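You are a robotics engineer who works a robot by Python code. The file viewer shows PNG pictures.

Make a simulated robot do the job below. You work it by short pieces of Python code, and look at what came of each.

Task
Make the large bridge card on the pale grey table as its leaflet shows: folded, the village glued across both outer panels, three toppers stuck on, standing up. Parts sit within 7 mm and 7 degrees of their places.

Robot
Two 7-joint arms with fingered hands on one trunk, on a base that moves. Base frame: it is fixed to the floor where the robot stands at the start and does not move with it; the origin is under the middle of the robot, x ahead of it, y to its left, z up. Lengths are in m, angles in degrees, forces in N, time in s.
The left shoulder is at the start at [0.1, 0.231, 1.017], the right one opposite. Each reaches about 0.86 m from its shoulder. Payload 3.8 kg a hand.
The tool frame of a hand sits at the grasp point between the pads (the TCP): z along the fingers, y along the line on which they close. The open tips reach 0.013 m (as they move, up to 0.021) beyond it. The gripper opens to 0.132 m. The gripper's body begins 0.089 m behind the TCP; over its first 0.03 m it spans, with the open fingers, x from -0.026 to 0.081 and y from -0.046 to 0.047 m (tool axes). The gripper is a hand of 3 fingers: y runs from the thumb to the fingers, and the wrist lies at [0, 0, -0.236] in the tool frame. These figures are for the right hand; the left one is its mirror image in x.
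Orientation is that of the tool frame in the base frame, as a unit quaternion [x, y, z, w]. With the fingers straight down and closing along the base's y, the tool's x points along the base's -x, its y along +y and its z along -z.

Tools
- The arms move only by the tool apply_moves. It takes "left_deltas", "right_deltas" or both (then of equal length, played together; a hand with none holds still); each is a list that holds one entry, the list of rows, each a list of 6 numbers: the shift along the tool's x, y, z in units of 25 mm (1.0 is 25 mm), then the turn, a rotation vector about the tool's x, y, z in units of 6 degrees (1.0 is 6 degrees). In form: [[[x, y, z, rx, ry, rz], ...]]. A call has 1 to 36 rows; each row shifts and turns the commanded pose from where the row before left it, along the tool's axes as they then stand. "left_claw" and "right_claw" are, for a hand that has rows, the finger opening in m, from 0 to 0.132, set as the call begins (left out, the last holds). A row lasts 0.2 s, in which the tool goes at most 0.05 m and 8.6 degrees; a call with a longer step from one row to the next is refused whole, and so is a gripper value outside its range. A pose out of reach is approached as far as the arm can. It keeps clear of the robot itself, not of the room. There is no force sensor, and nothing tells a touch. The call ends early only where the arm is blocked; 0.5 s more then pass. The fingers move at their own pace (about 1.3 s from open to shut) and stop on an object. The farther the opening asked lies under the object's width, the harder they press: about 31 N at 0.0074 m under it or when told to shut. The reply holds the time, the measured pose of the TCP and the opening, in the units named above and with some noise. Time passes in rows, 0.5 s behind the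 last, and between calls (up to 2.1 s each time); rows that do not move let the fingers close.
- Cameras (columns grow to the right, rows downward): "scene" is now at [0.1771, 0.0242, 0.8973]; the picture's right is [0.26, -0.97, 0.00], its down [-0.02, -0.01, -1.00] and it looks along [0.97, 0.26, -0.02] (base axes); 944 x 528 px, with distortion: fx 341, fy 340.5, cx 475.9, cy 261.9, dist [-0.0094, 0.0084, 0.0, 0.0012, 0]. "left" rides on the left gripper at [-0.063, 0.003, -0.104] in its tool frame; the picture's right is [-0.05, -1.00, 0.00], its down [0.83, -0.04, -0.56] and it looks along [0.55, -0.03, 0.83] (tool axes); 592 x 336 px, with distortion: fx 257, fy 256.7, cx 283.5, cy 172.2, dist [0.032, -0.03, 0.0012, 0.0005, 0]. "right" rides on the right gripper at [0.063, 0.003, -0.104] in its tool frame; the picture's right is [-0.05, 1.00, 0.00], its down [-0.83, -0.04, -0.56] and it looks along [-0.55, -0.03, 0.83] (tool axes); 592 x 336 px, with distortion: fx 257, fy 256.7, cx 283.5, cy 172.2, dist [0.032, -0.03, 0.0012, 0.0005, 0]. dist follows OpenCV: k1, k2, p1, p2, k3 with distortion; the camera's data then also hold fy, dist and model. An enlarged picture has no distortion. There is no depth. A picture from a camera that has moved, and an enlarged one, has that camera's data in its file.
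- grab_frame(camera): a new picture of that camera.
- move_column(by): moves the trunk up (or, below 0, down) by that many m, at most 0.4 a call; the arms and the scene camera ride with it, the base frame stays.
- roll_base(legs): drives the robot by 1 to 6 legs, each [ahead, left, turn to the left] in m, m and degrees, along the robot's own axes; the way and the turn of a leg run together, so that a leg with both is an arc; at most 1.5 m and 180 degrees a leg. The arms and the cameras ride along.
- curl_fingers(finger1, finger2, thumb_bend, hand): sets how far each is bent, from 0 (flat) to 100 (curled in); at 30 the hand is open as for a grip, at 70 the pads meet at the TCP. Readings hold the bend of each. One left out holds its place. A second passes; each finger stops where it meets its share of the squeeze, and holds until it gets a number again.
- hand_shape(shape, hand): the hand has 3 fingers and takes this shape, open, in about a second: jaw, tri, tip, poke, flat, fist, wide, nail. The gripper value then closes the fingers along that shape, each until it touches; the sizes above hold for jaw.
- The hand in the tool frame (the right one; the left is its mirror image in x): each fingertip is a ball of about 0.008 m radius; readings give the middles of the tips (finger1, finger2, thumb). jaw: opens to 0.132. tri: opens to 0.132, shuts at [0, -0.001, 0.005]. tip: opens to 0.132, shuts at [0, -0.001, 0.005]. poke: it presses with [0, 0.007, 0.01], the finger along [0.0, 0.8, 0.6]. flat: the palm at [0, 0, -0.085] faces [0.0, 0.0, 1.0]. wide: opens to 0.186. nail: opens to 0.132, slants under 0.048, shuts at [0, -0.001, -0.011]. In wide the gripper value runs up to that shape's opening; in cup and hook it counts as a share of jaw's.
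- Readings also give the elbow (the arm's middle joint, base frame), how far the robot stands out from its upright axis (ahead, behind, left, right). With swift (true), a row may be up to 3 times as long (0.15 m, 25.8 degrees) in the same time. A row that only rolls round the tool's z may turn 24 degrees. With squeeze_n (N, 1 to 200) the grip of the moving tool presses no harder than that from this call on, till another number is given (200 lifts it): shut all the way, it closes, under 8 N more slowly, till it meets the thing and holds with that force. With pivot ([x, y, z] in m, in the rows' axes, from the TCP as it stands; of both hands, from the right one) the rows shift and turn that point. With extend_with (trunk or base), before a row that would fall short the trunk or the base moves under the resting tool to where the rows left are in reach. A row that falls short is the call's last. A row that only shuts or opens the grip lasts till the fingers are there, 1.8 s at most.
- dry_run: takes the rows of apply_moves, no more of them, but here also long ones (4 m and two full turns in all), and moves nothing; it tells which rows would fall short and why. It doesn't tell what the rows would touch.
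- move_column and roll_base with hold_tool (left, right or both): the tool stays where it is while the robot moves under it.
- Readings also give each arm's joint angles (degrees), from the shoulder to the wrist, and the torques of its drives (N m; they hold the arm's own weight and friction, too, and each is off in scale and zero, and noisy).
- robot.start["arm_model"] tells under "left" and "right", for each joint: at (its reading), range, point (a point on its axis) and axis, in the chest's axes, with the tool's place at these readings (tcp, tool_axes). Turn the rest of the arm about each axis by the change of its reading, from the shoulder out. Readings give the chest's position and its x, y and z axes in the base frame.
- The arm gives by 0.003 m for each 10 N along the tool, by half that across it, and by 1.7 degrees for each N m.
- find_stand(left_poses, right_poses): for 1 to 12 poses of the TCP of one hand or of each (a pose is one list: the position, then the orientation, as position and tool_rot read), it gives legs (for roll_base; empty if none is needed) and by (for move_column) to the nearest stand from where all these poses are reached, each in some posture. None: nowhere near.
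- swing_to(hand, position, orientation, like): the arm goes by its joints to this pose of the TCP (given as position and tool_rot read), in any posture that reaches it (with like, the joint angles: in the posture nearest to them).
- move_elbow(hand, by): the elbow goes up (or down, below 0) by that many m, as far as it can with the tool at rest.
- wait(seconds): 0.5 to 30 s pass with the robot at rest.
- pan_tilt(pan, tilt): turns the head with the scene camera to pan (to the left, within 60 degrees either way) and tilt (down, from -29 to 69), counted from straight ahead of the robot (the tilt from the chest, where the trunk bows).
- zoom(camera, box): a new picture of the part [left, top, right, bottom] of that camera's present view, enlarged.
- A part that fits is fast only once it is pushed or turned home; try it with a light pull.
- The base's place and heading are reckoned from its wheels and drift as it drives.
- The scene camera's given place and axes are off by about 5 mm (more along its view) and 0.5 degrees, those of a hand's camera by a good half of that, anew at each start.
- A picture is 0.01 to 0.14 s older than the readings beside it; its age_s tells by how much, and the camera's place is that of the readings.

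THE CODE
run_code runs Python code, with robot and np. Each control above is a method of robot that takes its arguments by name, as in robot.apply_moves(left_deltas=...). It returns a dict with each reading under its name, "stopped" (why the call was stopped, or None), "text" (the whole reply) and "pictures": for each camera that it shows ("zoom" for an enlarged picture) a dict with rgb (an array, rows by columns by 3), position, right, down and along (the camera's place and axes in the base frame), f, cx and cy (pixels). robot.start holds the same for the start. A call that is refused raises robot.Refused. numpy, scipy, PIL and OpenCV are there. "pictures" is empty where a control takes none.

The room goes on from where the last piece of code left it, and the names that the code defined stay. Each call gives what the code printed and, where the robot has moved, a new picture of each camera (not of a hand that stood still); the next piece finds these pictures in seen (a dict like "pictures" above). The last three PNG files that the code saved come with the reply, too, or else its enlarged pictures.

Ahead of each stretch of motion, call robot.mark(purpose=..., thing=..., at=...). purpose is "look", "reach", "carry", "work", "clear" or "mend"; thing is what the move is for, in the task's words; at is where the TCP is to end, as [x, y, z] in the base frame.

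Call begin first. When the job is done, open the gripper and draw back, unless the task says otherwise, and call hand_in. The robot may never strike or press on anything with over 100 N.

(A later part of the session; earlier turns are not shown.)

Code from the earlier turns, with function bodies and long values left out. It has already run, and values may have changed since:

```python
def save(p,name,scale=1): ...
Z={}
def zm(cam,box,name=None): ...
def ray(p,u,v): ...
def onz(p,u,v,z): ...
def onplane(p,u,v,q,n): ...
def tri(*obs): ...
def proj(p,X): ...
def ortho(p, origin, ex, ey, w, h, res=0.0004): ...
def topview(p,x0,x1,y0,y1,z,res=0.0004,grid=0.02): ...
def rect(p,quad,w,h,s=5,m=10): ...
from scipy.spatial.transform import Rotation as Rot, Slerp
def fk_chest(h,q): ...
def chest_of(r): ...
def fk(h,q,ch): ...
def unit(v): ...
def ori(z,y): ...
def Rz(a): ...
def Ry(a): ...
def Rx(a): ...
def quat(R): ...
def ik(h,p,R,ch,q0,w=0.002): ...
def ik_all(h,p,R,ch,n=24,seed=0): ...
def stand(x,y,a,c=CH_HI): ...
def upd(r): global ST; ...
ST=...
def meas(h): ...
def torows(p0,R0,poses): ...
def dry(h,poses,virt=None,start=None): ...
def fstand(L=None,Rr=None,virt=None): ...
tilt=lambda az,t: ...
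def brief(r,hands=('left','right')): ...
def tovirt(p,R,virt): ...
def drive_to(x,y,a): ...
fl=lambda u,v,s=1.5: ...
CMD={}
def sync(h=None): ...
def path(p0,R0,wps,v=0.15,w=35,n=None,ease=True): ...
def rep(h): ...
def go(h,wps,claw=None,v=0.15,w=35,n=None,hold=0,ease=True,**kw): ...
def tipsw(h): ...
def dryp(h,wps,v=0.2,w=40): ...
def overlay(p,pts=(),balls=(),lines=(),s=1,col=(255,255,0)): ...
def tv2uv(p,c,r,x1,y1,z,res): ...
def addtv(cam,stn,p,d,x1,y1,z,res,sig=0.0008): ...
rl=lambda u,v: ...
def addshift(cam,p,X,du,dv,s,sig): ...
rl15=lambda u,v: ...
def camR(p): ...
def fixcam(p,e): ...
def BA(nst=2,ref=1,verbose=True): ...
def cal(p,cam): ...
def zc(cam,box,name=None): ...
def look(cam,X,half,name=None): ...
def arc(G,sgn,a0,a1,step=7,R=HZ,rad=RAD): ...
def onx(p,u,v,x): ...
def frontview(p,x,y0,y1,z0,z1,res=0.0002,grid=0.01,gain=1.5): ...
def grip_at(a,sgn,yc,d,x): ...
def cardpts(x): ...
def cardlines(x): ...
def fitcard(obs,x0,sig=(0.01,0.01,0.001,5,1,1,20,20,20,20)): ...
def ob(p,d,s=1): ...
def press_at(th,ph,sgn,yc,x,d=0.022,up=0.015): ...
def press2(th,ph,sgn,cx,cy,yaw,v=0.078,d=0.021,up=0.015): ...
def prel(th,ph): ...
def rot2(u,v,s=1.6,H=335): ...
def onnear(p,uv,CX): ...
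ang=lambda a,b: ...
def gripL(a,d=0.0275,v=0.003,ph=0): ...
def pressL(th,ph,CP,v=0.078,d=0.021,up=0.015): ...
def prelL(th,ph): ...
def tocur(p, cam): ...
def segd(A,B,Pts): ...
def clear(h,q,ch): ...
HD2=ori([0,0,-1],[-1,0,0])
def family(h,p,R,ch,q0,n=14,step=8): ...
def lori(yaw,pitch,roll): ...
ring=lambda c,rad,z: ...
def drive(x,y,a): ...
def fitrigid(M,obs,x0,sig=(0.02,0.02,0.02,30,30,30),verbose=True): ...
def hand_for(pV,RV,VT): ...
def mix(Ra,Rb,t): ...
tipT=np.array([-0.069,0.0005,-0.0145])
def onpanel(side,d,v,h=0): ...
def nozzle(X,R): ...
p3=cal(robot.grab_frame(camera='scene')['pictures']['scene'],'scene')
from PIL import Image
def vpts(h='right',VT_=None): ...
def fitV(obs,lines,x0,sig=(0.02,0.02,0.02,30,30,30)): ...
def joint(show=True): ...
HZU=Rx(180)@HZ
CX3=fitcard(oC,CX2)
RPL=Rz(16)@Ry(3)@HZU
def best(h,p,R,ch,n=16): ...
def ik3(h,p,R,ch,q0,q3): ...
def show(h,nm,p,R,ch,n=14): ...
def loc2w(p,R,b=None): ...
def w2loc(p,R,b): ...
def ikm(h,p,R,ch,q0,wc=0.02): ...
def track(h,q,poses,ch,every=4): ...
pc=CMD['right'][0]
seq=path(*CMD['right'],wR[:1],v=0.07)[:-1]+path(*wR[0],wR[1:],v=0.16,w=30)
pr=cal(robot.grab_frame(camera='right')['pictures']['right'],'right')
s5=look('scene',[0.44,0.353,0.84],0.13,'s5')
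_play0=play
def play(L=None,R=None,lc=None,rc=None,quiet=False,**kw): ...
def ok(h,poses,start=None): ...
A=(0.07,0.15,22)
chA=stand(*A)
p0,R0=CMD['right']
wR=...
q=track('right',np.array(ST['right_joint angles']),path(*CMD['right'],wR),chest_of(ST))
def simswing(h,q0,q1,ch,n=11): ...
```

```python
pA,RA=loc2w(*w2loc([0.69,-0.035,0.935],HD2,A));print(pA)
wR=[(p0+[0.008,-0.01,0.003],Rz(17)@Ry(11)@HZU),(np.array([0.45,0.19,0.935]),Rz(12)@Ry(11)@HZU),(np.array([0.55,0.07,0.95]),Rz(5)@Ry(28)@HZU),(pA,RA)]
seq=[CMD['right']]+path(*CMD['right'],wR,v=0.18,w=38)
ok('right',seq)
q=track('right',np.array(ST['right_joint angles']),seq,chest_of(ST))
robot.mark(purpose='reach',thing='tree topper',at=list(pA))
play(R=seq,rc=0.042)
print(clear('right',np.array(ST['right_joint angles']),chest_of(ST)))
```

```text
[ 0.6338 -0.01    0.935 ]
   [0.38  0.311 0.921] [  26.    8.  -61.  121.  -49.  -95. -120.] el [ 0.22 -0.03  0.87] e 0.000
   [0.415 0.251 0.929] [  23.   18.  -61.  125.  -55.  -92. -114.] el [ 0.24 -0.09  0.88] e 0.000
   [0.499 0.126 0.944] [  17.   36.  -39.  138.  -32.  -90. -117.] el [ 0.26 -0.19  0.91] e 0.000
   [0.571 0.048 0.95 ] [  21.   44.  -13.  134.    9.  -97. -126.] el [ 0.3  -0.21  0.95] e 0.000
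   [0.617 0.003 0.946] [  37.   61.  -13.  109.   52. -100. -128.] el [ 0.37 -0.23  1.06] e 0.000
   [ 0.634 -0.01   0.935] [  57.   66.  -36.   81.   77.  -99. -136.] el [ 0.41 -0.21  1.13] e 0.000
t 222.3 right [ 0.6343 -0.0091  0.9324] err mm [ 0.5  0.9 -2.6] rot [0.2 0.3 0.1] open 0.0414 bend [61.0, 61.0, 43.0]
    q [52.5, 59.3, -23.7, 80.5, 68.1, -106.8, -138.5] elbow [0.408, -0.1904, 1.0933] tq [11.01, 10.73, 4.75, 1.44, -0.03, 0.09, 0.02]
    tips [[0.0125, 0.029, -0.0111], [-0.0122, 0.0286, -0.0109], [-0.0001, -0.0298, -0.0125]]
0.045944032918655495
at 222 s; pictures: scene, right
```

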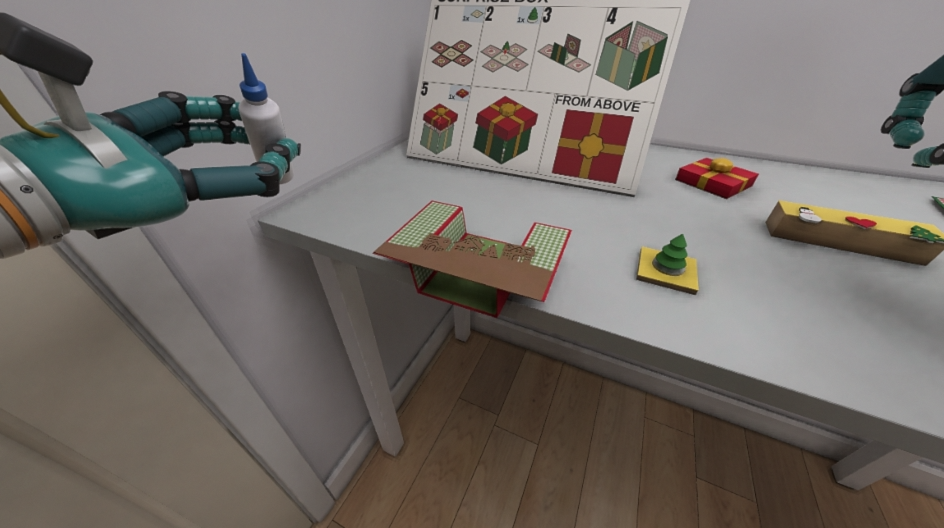

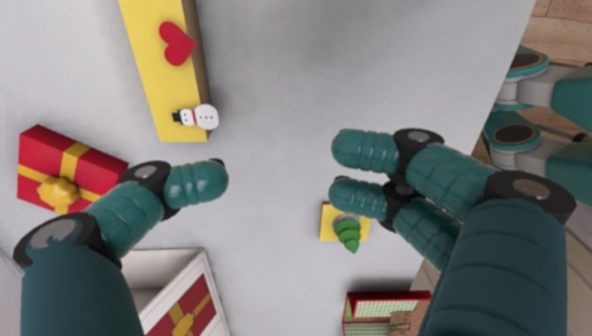

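```python
n1=zc('right',[140,110,440,280],'n1')
n2=zc('scene',[860,100,944,180],'n2')
s5=look('scene',[0.45,0.353,0.83],0.13,'s5')
Image.fromarray(overlay(n1,balls=tipsw('right'),s=2)).save('a.png');Image.fromarray(overlay(n2,balls=tipsw('right'))).save('b.png');save(s5,'c.png')
```

```text
at 222 s; pictures: a.png, b.png, c.png
```

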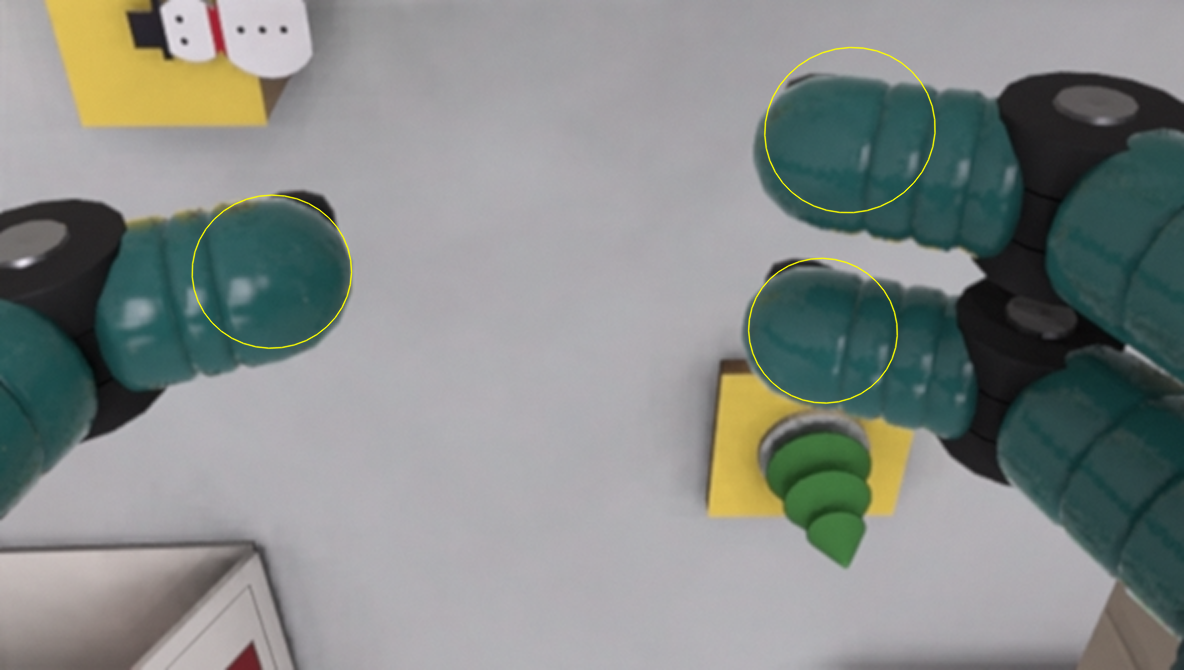

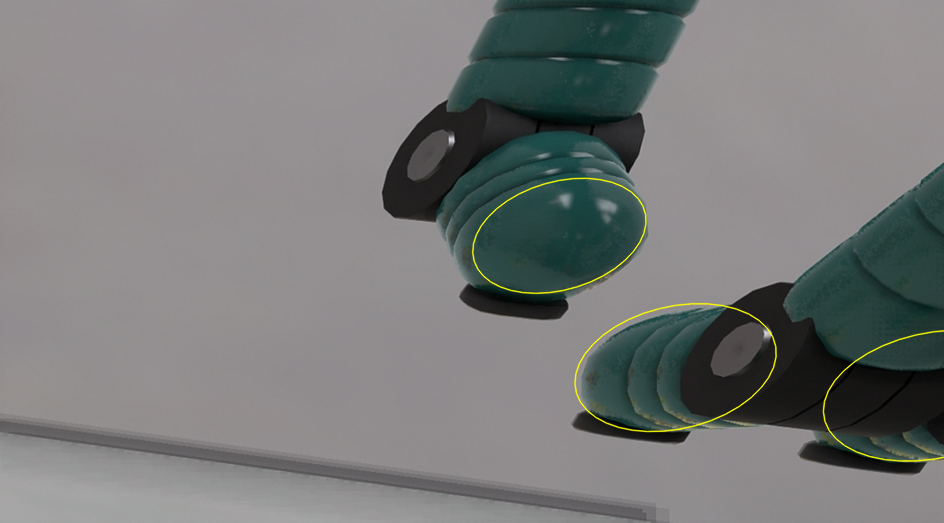

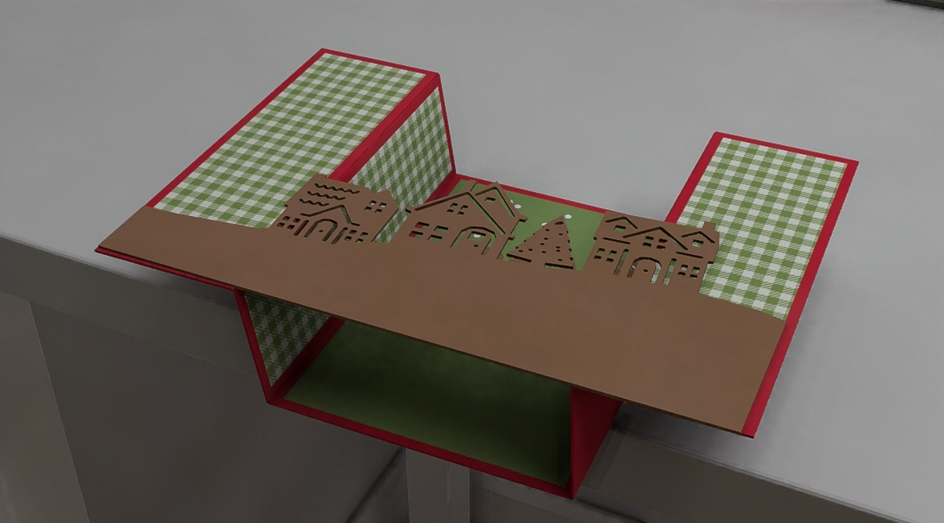

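```python
oC=ob(s5,{'f0':(321,48),'f1':(439,73),'f2':(455,173),'n2':(267,402),'n3':(573,499),'f4':(715,132),'f5':(858,161),'n5':(754,437),'n0':(95,249),'n1':(234,290)})
CX4=fitcard(oC,CX3);P4=cardpts(CX4);print({k:P4[k].round(4) for k in ('n0','n1','n2','n3','n4','n5','f0','f5')})
for k,uv in {'BL':(99,245),'TL':(146,206),'BR':(741,430),'TR':(785,319)}.items(): print(k,onz(s5,*uv,0.8403).round(4))
robot.mark(purpose='reach',thing='tree topper',at=[0.69,-0.035,0.935])
r=upd(robot.move_elbow(hand='right',by=0.21));print(r['stopped']);rep('right')
qn=np.array(ST['right_joint angles']);print('clear now',clear('right',qn,chest_of(ST)),'at A',clear('right',qn,chA))
```

```text
card [ 0.4027  0.3485  0.8021  2.0659  0.2284  0.4571 81.0929 81.5424 92.5325 91.4406] res mm [0.1 0.1 0.4 0.3 0.6 0.5 0.2 0.4 0.5 0.3]
{'n0': array([0.3994, 0.443 , 0.8401]), 'n1': array([0.401 , 0.3985, 0.8401]), 'n2': array([0.4011, 0.3929, 0.8024]), 'n3': array([0.4043, 0.3041, 0.8017]), 'n4': array([0.4044, 0.3055, 0.8398]), 'n5': array([0.406 , 0.2611, 0.8403]), 'f0': array([0.5264, 0.4475, 0.8396]), 'f5': array([0.5329, 0.2657, 0.8398])}
BL [0.4016 0.4427 0.8403]
TL [0.4223 0.4426 0.8403]
BR [0.4066 0.2647 0.8403]
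TR [0.4502 0.2661 0.8403]
None
t 225.2 right [ 0.6348 -0.0092  0.9322] err mm [ 1.   0.8 -2.8] rot [0.2 0.2 0.1] open 0.0414 bend [61.0, 61.0, 43.0]
    q [109.5, 72.6, -123.8, 81.6, 118.9, -61.7, -141.4] elbow [0.4162, -0.1678, 1.2985] tq [11.42, 2.39, 4.02, -2.95, 0.08, -0.13, -0.01]
    tips [[0.0125, 0.029, -0.0111], [-0.0122, 0.0286, -0.0109], [-0.0001, -0.0298, -0.0125]]
clear now 0.053329630747413974 at A 0.06327386696445977
at 225 s; pictures: scene
```

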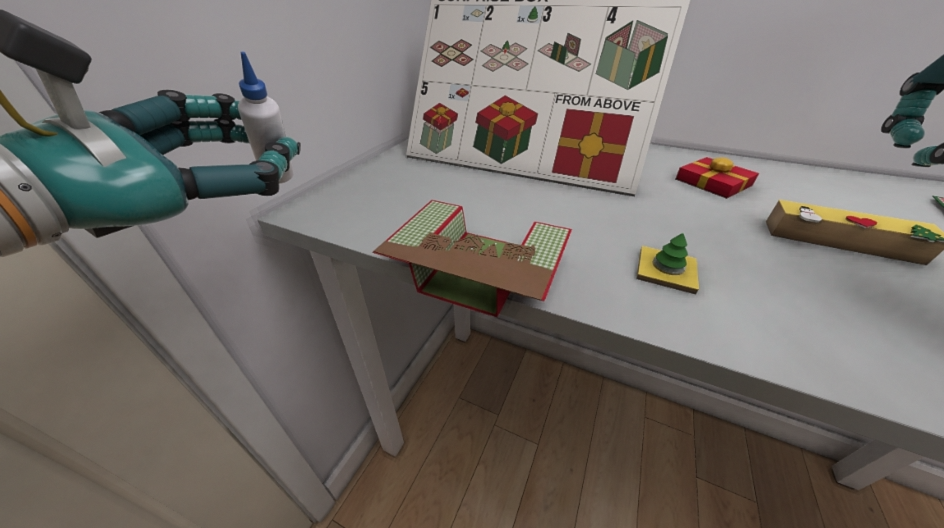

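```python
robot.mark(purpose='reach',thing='tree topper',at=[0.69,-0.035,0.935])
drive(*A)
r=upd(robot.pan_tilt(pan=-24,tilt=34));print(r['stopped'],ST['head pan, tilt'])
ps=cal(robot.grab_frame(camera='scene')['pictures']['scene'],'scene')
Image.fromarray(overlay(ps,lines=cardlines(CX4)+[[(0.6,-0.113,1.064),(0.452,-0.113,0.803)],[(0.4335,0.6,0.7997),(0.4335,-0.3,0.7997)]],pts=[(0.526,-0.013,0.8)])).save('a.png')
print(ps['position'])
```

```text
base [ 0.071   0.1569 22.1   ] None
t 226.8 left [0.4728 0.5158 0.9508] err mm [-0.4 -8.1  0.8] rot [ 0.3 -0.1 -0.1] open 0.0246 bend [63.0, 62.0, 62.0]
    q [5.7, 27.8, -9.1, 120.8, 30.4, -25.8, 68.3] elbow [-0.0504, 0.526, 0.8899] tq [6.18, 4.1, 2.68, 5.65, 0.02, 1.09, 0.07]
    tips [[-0.0115, 0.0203, 0.0062], [0.0124, 0.0214, 0.0045], [0.0002, -0.0218, 0.003]]
t 226.8 right [ 0.6886 -0.034   0.9328] err mm [-2.7 -7.  -2.2] rot [ 0.1  0.2 -0.1] open 0.0414 bend [61.0, 61.0, 43.0]
    q [109.4, 72.6, -123.7, 81.6, 118.8, -61.8, -141.4] elbow [0.4647, -0.1824, 1.2993] tq [11.58, 2.7, 3.7, -2.73, 0.09, 0.02, -0.02]
    tips [[0.0125, 0.029, -0.0111], [-0.0122, 0.0286, -0.0109], [-0.0001, -0.0298, -0.0125]]
None [-24.0, 34.1]
[0.2615 0.1866 1.0552]
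at 228 s; pictures: scene, right, left, a.png
```

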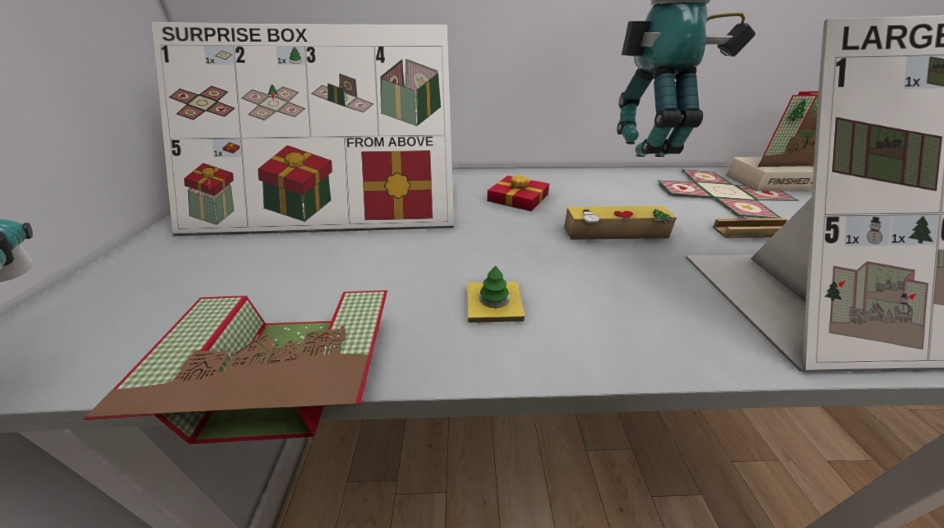

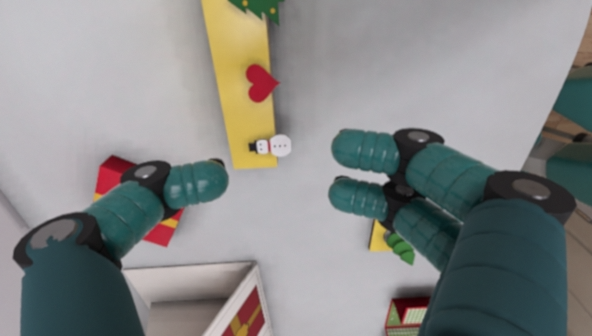

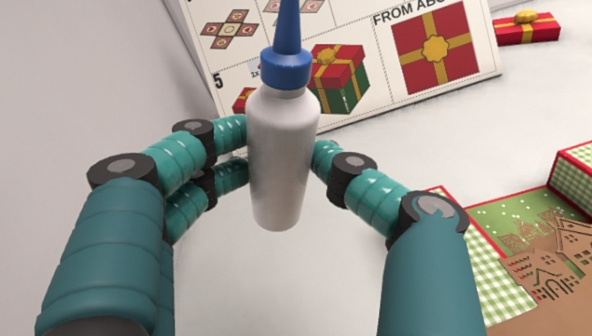

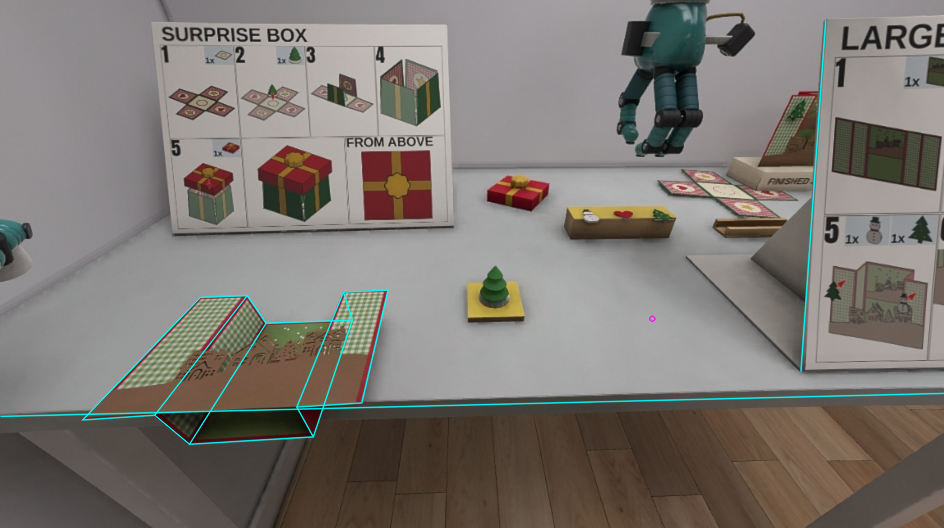

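```python
print(ST['robot x, y, heading'],ST['chest position'])
CMD['right']=(meas('right')[0]-[0.001,0.0008,-0.0025],CMD['right'][1]);CMD['left']=(meas('left')[0]-[0.0015,0,0],CMD['left'][1])
chA=chest_of(ST)
RB2=lori(-52,12,-90)
pB=np.array([0.5251,-0.0114,0.8441])
wL=[(np.array([0.49,0.33,0.93]),lori(-35,5,-85)),(np.array([0.505,0.10,0.92]),lori(-55,8,-90)),(pB+[0,0.004,0.03],RB2),(pB+[0,0,0.004],RB2)]
seq=path(*CMD['left'],wL,v=0.2,w=35)
print(len(seq));print(dry('left',seq,start=CMD['left']))
q=track('left',np.array(ST['left_joint angles']),seq,chA)
l1=zc('left',[200,0,380,260],'l1');save(l1,'a.png',2)
print(Z['noz']['position'] if 'noz' in Z else '', tipT)
```

```text
[0.0712, 0.1569, 22.1] [0.0572, 0.1478, 1.1808]
17
every row is in reach
left fingertips at the last pose, as now bent (base frame): [[0.546, -0.006, 0.857], [0.543, -0.001, 0.834], [0.51, -0.028, 0.846]]
   [0.474 0.504 0.948] [  6.  29. -10. 121.  32. -25.  68.] el [-0.05  0.53  0.89] e 0.000
   [0.487 0.371 0.933] [ 18.  38. -31. 116.  54. -17.  66.] el [-0.    0.58  0.92] e 0.000
   [0.496 0.221 0.926] [ 30.  29. -45. 110.  58. -20.  65.] el [0.08 0.55 0.91] e 0.000
   [0.509 0.07  0.915] [ 37.  10. -52.  96.  54. -25.  66.] el [0.15 0.46 0.91] e 0.000
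   [ 0.525 -0.011  0.848] [ 38.  -4. -57.  76.  44. -17.  68.] el [0.17 0.38 0.9 ] e 0.000
[0.1871 0.2268 1.05  ] [-0.069   0.0005 -0.0145]
at 228 s; pictures: scene, a.png
```

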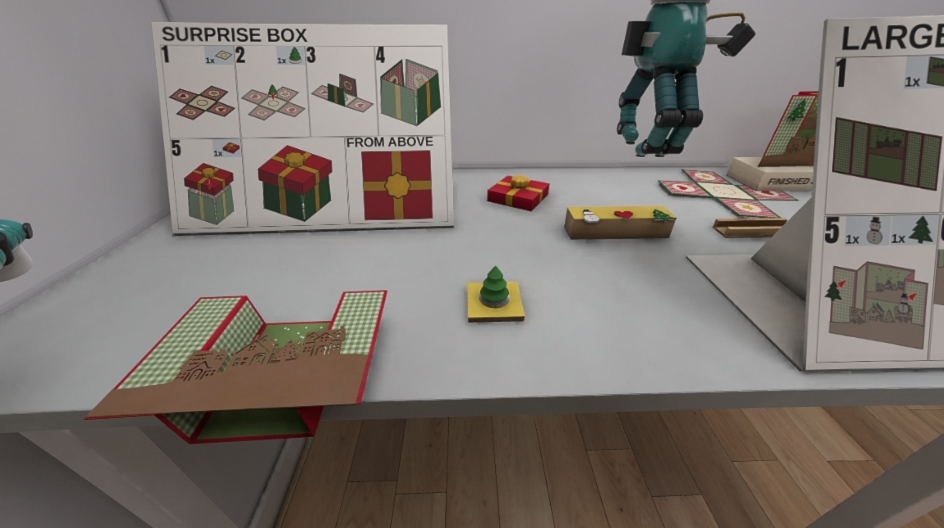

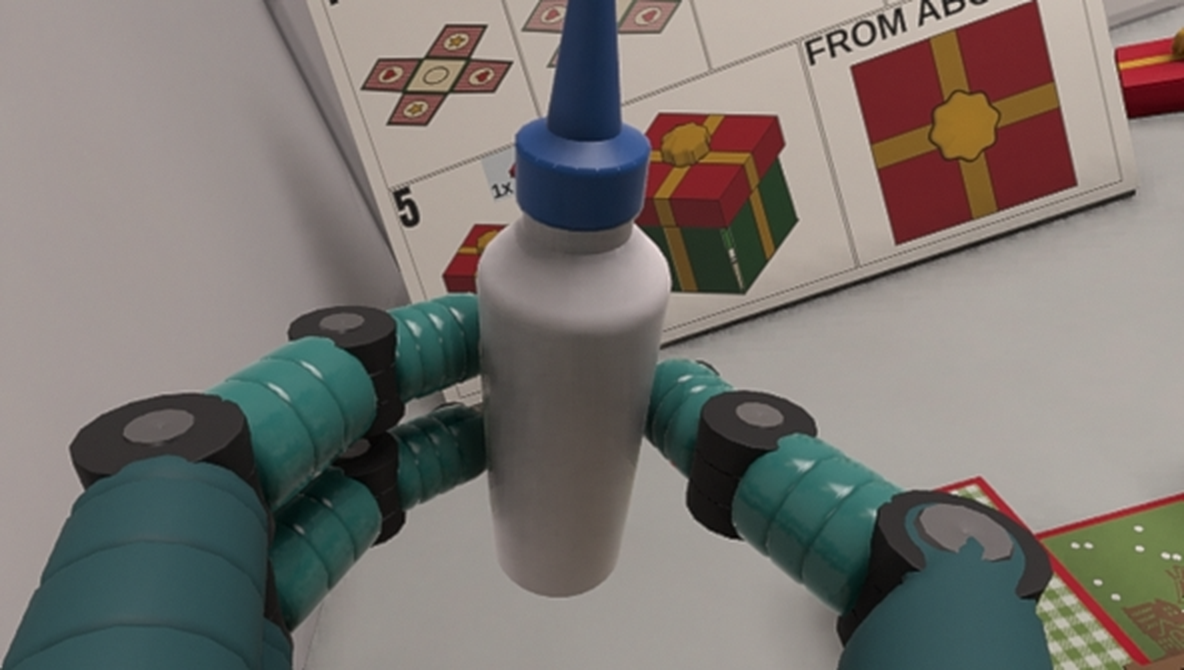

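```python
wL=[(np.array([0.50,0.32,0.93]),lori(-22,5,-85)),(np.array([0.507,0.10,0.92]),lori(-52,8,-90)),(pB+[0,0.004,0.03],RB2),(pB+[0,0,0.004],RB2)]
seq=ok('left',path(*CMD['left'],wL,v=0.19,w=35))
q=track('left',np.array(ST['left_joint angles']),seq,chA,3)
robot.mark(purpose='carry',thing='glue bottle',at=list(pB))
play(L=seq,lc=0,squeeze_n=5)
b1=look('scene',[0.526,-0.013,0.85],0.11,'b1');l1=zc('left',[200,60,380,290],'l1')
cb=np.array([0.526,-0.013,0.7997])
Image.fromarray(overlay(b1,lines=[[cb,cb+[0,0,0.115]],[cb+0.0135*np.array([np.cos(t),np.sin(t),0]) for t in np.linspace(0,6.3,30)]])).save('a.png');save(l1,'b.png',2)
```

```text
[0.475 0.504 0.948] [  6.  27. -10. 121.  31. -26.  69.] el [-0.05  0.52  0.89] e 0.000
   [0.492 0.403 0.937] [  9.  22. -19. 120.  32. -28.  69.] el [-0.02  0.49  0.87] e 0.000
   [0.501 0.293 0.929] [ 13.  17. -29. 117.  36. -28.  69.] el [0.01 0.47 0.87] e 0.000
   [0.504 0.18  0.925] [ 23.  14. -40. 110.  43. -30.  67.] el [0.07 0.47 0.88] e 0.000
   [0.511 0.069 0.915] [ 32.   5. -48.  97.  49. -29.  64.] el [0.13 0.43 0.89] e 0.000
   [ 0.525 -0.01   0.863] [ 36.  -6. -54.  79.  43. -21.  66.] el [0.16 0.37 0.9 ] e 0.000
   [ 0.525 -0.011  0.848] [ 37.  -5. -56.  76.  45. -18.  66.] el [0.16 0.37 0.9 ] e 0.000
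t 231.8 left [ 0.5244 -0.0107  0.8473] err mm [-0.7  0.7 -0.8] rot [ 0.1 -0.2 -0.5] open 0.0237 bend [63.0, 62.0, 62.0]
    q [35.9, -5.8, -54.7, 75.7, 48.5, -18.7, 59.8] elbow [0.1582, 0.3677, 0.899] tq [9.85, -6.57, 1.85, 6.62, 0.06, 0.84, 0.11]
    tips [[-0.0119, 0.0196, 0.0059], [0.0118, 0.0207, 0.0064], [0.0002, -0.0218, 0.003]]
at 232 s; pictures: scene, left, a.png, b.png
```

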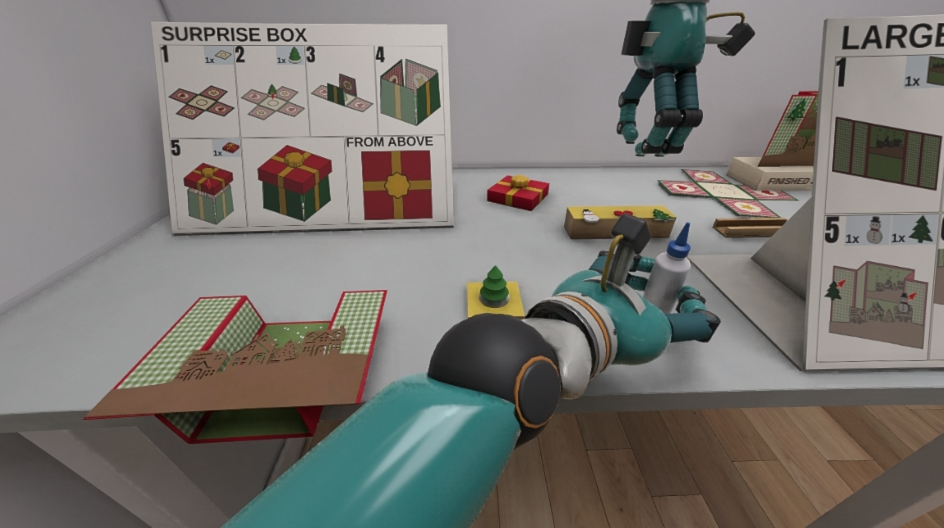

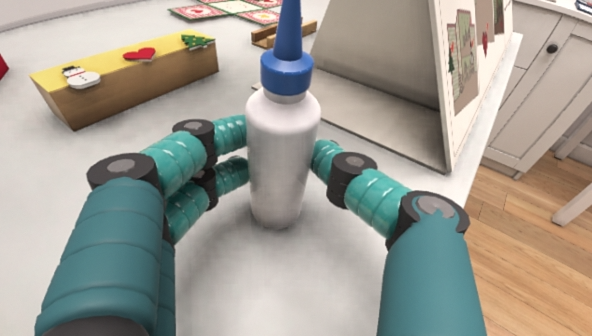

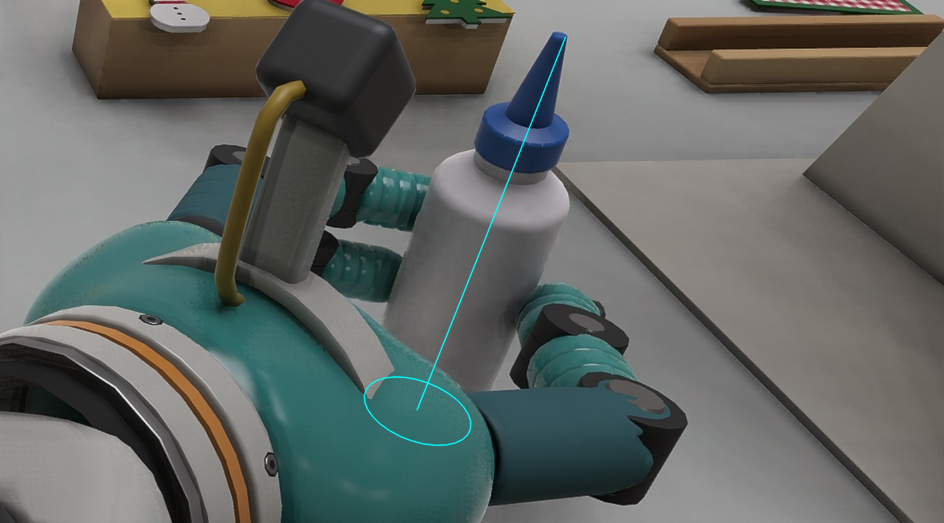

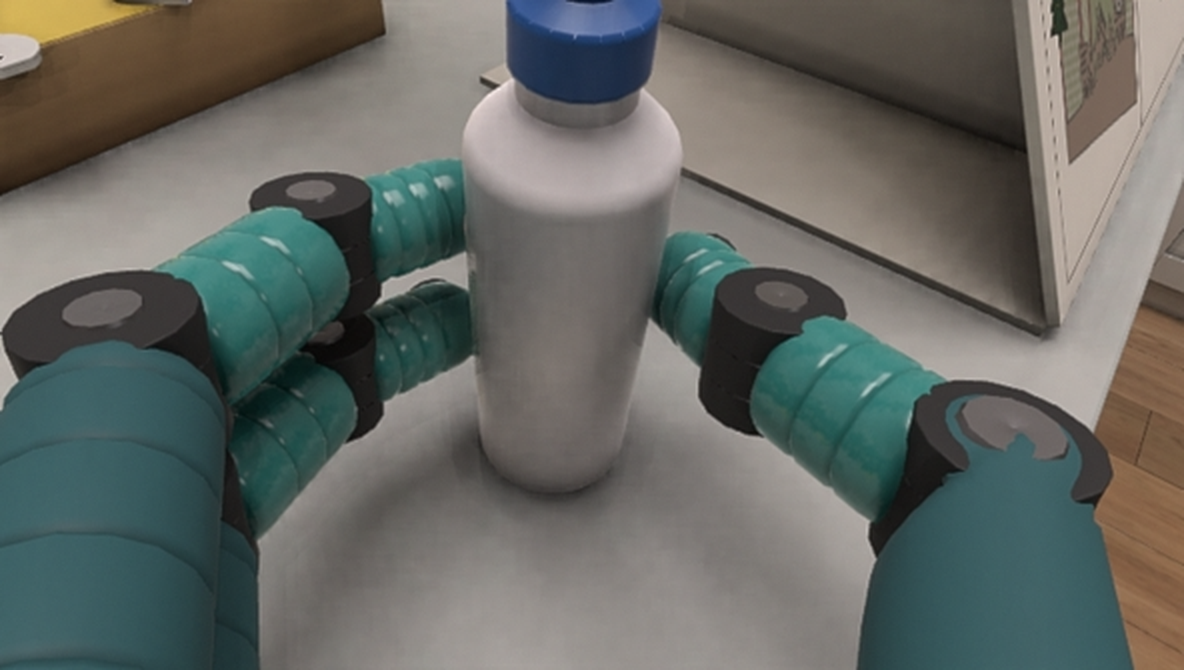

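```python
lt=zc('left',[20,15,230,135],'lt');save(lt,'a.png',2)
RTP=Rz(-48)@Ry(14)@HZU
pW=np.array([0.455,0.468,0.875]);RW=Rz(-35)@Ry(14)@HZU
back=-RB2[:,2]*np.array([1,1,0])
wL=[(pB+back*0.035+[0,0,0.008],RB2),(np.array([0.49,0.10,0.91]),lori(-50,8,-95)),(np.array([0.47,0.33,0.925]),lori(-28,8,-135)),(pW,RW)]
seq=path(pB,RB2,wL,v=0.19,w=38);print(len(seq))
tail=path(pW,RW,[(np.array([0.475,0.452,0.842]),Rz(-42)@Ry(14)@HZU),(np.array([0.501,0.426,0.842]),RTP)])
print(dry('left',seq+tail,start=CMD['left']))
q=track('left',np.array(ST['left_joint angles']),seq+tail,chA,3)
s0=Z['s5'];print(s0['position'])
# wall foot and table corner from the last full view at the old stand
print('table corner',onz(seen['scene'] if False else p3,260,222,0.7997))
```

```text
18
every row is in reach
left fingertips at the last pose, as now bent (base frame): [[0.511, 0.433, 0.823], [0.493, 0.417, 0.82], [0.508, 0.419, 0.863]]
   [ 0.516 -0.002  0.846] [ 33.  -4. -54.  80.  46. -20.  61.] el [0.15 0.38 0.89] e 0.000
   [0.492 0.08  0.902] [ 27.   6. -48. 100.  47. -29.  67.] el [0.1  0.43 0.88] e 0.000
   [0.482 0.185 0.919] [ 17.  13. -36. 112.  51. -32.  77.] el [0.04 0.45 0.87] e 0.000
   [0.473 0.296 0.925] [  9.  15. -22. 119.  54. -37.  93.] el [-0.01  0.46  0.86] e 0.000
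   [0.465 0.38  0.919] [  8.  18. -10. 118.  65. -46. 107.] el [-0.02  0.48  0.87] e 0.000
   [0.457 0.448 0.889] [  9.  22.  -1. 108.  81. -53. 116.] el [-0.02  0.51  0.88] e 0.000
   [0.458 0.466 0.865] [ 11.  23.   0. 101.  87. -57. 115.] el [-0.01  0.52  0.88] e 0.000
   [0.494 0.433 0.842] [ 21.  21.  -4.  86.  92. -64. 105.] el [0.05 0.52 0.89] e 0.000
   [0.501 0.426 0.842] [ 23.  20.  -4.  84.  92. -64. 105.] el [0.06 0.52 0.89] e 0.000
[0.187  0.2267 1.05  ]
table corner [0.4317 0.6734 0.7997]
at 232 s; pictures: scene, a.png
```

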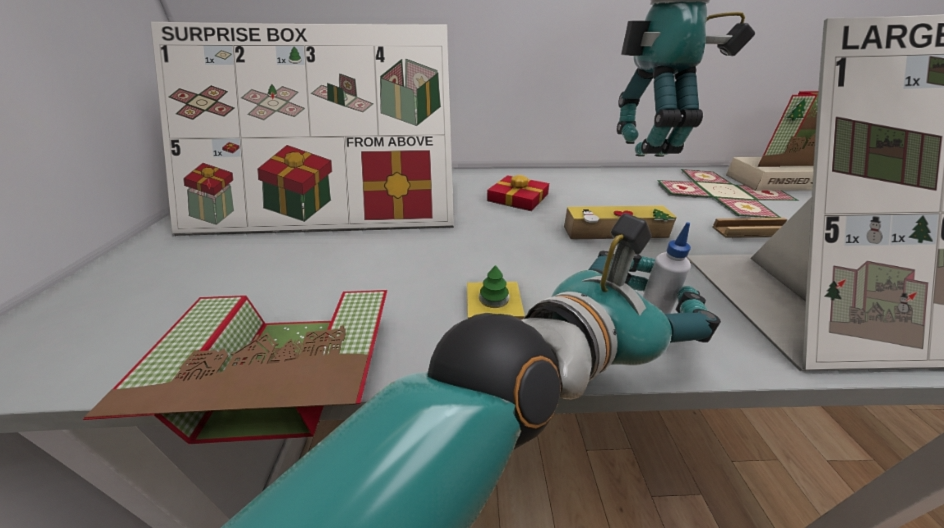

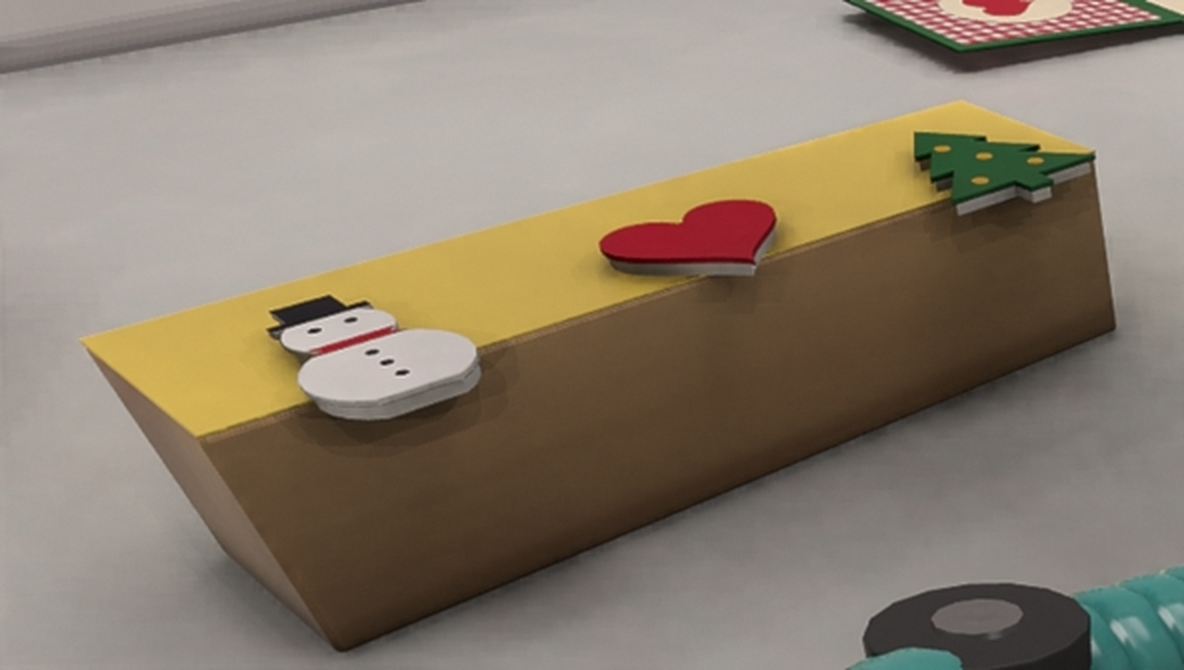

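```python
robot.mark(purpose='carry',thing='glue bottle',at=list(pB))
go('left',[(pB+[0,0,0.0003],RB2)],claw=0,n=3,hold=1,squeeze_n=5,quiet=True)
pW=np.array([0.45,0.485,0.875]);RW=Rz(-30)@Ry(14)@HZU
wL=[(pB+back*0.038+[0,0,0.008],RB2),(np.array([0.487,0.11,0.91]),lori(-50,8,-95)),(np.array([0.465,0.33,0.93]),lori(-28,8,-135)),(np.array([0.452,0.47,0.915]),lori(-29,12,-170)),(pW,RW)]
seq=[CMD['left']]*3+path(*CMD['left'],wL[:1],v=0.08)[:-1]+path(*wL[0],wL[1:],v=0.19,w=38)
ok('left',seq)
robot.mark(purpose='clear',thing='glue bottle',at=list(pW))
play(L=seq,lc=0.048)
t1=look('scene',[0.70,-0.04,0.835],0.085,'t1');save(t1,'a.png')
rt=zc('right',[170,0,330,175],'rt');save(rt,'b.png',2)
```

```text
t 238.9 left [0.4527 0.4848 0.8763] err mm [ 2.7 -0.2  1.3] rot [ 0.1 -0.2  0.1] open 0.0466 bend [55.0, 55.0, 56.0]
    q [8.3, 22.7, 2.2, 105.5, 82.6, -53.6, 121.0] elbow [-0.0299, 0.5115, 0.8806] tq [6.67, 4.06, 1.83, 5.87, 0.5, 0.56, 0.1]
    tips [[-0.012, 0.032, 0.006], [0.0112, 0.0323, 0.0054], [-0.0001, -0.0327, 0.0035]]
at 239 s; pictures: scene, left, a.png, b.png
```

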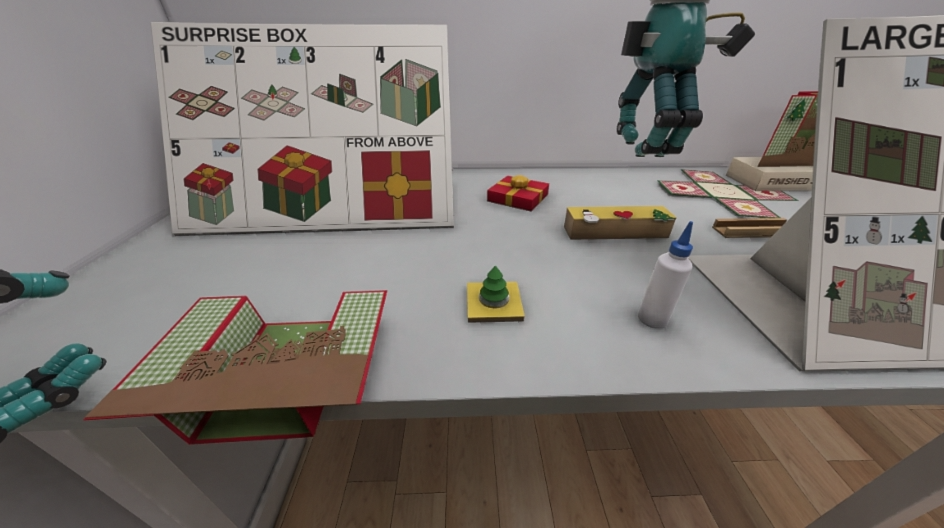

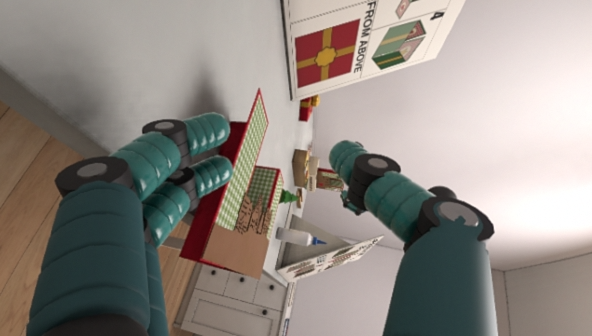

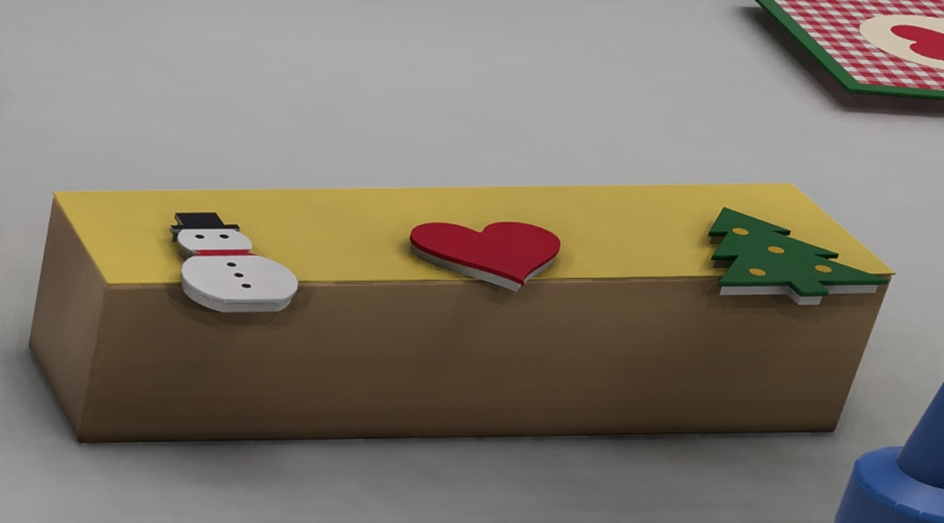

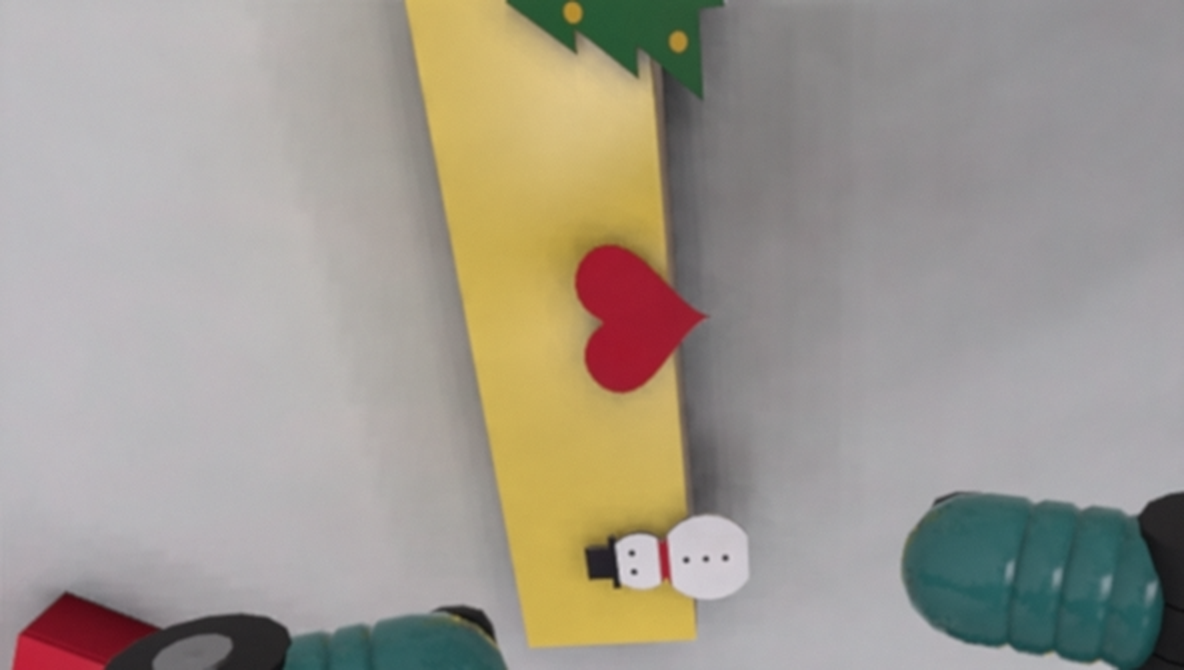

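```python
def tri3(L):
    Am=np.zeros((3,3));b=np.zeros(3);rs=[]
    for p,u,v,s in L:
        o,d=ray(p,(u+.5)/s-.5,(v+.5)/s-.5);M=np.eye(3)-np.outer(d,d);Am+=M;b+=M@o;rs.append((o,M))
    X=np.linalg.solve(Am,b);return X.round(4),[round(np.linalg.norm(M@(X-o))*1000,1) for o,M in rs]
F={'blkFL':[(t1,105,283,1),(lt,199,436,2),(rt,695,639,2)],
'blkBL':[(t1,53,192,1),(lt,79,339,2),(rt,529,646,2)],
'blkFR':[(t1,893,273,1),(lt,1096,152,2)],
'blkBR':[(t1,794,183,1),(lt,962,100,2)],
'blkFLbot':[(t1,79,441,1),(lt,341,652,2)],
'treetip':[(t1,724,207,1),(lt,914,132,2),(rt,506,3,2)],
'treeBL':[(t1,720,282,1),(lt,954,201,2),(rt,703,100,2)],
'treeBR':[(t1,889,279,1),(lt,1096,157,2)],
'heartpt':[(t1,523,282,1),(lt,755,263,2),(rt,710,316,2)],
'heartnotch':[(t1,482,232,1),(lt,683,222,2),(rt,603,321,2)],
'hatL':[(t1,175,213,1),(lt,269,306,2),(rt,588,579,2)],
'hatR':[(t1,215,212,1),(lt,330,295,2),(rt,585,546,2)],
'btn3':[(t1,246,286,1),(lt,403,372,2),(rt,725,558,2)]}
for k,L in F.items(): print(k,*tri3(L),'| scene+left',tri3(L[:2])[0],'| right on z', onz(rt,L[2][1]/2,L[2][2]/2,0.837 if 'blk' not in k else 0.834).round(4) if len(L)>2 else '')
```

```text
blkFL [0.6972 0.0308 0.8339] [np.float64(0.3), np.float64(0.4), np.float64(0.3)] | scene+left [0.6992 0.0302 0.8328] | right on z [0.6971 0.0312 0.834 ]
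blkBL [0.7368 0.0307 0.8341] [np.float64(0.2), np.float64(0.2), np.float64(0.1)] | scene+left [0.7359 0.0309 0.8345] | right on z [0.7368 0.031  0.834 ]
blkFR [ 0.6847 -0.1112  0.8395] [np.float64(0.9), np.float64(0.9)] | scene+left [ 0.6847 -0.1112  0.8395] | right on z 
blkBR [ 0.7332 -0.1182  0.8356] [np.float64(0.7), np.float64(0.7)] | scene+left [ 0.7332 -0.1182  0.8356] | right on z 
blkFLbot [0.6968 0.0304 0.7995] [np.float64(0.2), np.float64(0.2)] | scene+left [0.6968 0.0304 0.7995] | right on z 
treetip [ 0.7198 -0.0968  0.8372] [np.float64(0.3), np.float64(1.1), np.float64(0.8)] | scene+left [ 0.717  -0.0955  0.8383] | right on z [ 0.7203 -0.0961  0.837 ]
treeBL [ 0.6882 -0.0813  0.837 ] [np.float64(0.5), np.float64(1.3), np.float64(0.8)] | scene+left [ 0.6819 -0.0777  0.8399] | right on z [ 0.6886 -0.0805  0.837 ]
treeBR [ 0.6814 -0.1085  0.8401] [np.float64(0.9), np.float64(0.9)] | scene+left [ 0.6814 -0.1085  0.8401] | right on z 
heartpt [ 0.6893 -0.0447  0.8369] [np.float64(0.3), np.float64(0.8), np.float64(0.5)] | scene+left [ 0.6989 -0.0499  0.8323] | right on z [ 0.6894 -0.0441  0.837 ]
heartnotch [ 0.7099 -0.045   0.8373] [np.float64(0.3), np.float64(0.8), np.float64(0.6)] | scene+left [ 0.715  -0.0477  0.835 ] | right on z [ 0.7102 -0.0443  0.837 ]
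hatL [0.7199 0.0114 0.8376] [np.float64(0.6), np.float64(0.6), np.float64(0.2)] | scene+left [0.7202 0.0113 0.8374] | right on z [0.72   0.0121 0.837 ]
hatR [0.7198 0.0036 0.8373] [np.float64(0.2), np.float64(0.2), np.float64(0.1)] | scene+left [0.7216 0.0031 0.8365] | right on z [0.7197 0.0038 0.837 ]
btn3 [0.6889 0.0076 0.8373] [np.float64(0.3), np.float64(0.4), np.float64(0.5)] | scene+left [0.6901 0.007  0.8365] | right on z [0.689  0.0084 0.837 ]
at 239 s; pictures: none, as the robot has not moved
```

```python
ZB=0.8342
pTr=np.array([0.704,-0.0968,ZB])
seq=ok('right',path(*CMD['right'],[(pTr+[0,0.004,0.055],HD2),(pTr+[0,0,0.018],HD2)],v=0.1))
robot.mark(purpose='reach',thing='tree topper',at=list(pTr))
play(R=seq,rc=0.042)
qn=np.array(ST['right_joint angles']);print('clear',clear('right',qn,chest_of(ST)))
qq,e=ik3('right',pTr,HD2,chest_of(ST),qn,qn[2]);print('clear at the bottom',clear('right',qq,chest_of(ST)))
rt=zc('right',[190,70,400,230],'rt');t1=look('scene',[0.70,-0.097,0.845],0.06,'t1')
TP=[(0.7198,-0.0968,0.8372),(0.6882,-0.081,0.8372),(0.6882,-0.1126,0.8372)]
Image.fromarray(overlay(rt,pts=TP,balls=tipsw('right'),s=2)).save('a.png');Image.fromarray(overlay(t1,pts=TP,balls=tipsw('right'))).save('b.png')
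```

```text
t 241.0 right [ 0.7041 -0.096   0.8513] err mm [ 0.1  0.8 -0.9] rot [0.2 0.2 0. ] open 0.0414 bend [61.0, 61.0, 43.0]
    q [95.2, 73.0, -119.7, 73.3, 118.6, -55.7, -150.9] elbow [0.4702, -0.1965, 1.2431] tq [11.43, 4.87, 3.59, -2.76, 0.04, 0.07, 0.03]
    tips [[0.0125, 0.029, -0.0111], [-0.0122, 0.0286, -0.0109], [-0.0001, -0.0298, -0.0125]]
clear 0.028620565345455082
clear at the bottom 0.015737768384959425
at 241 s; pictures: scene, right, a.png, b.png
```

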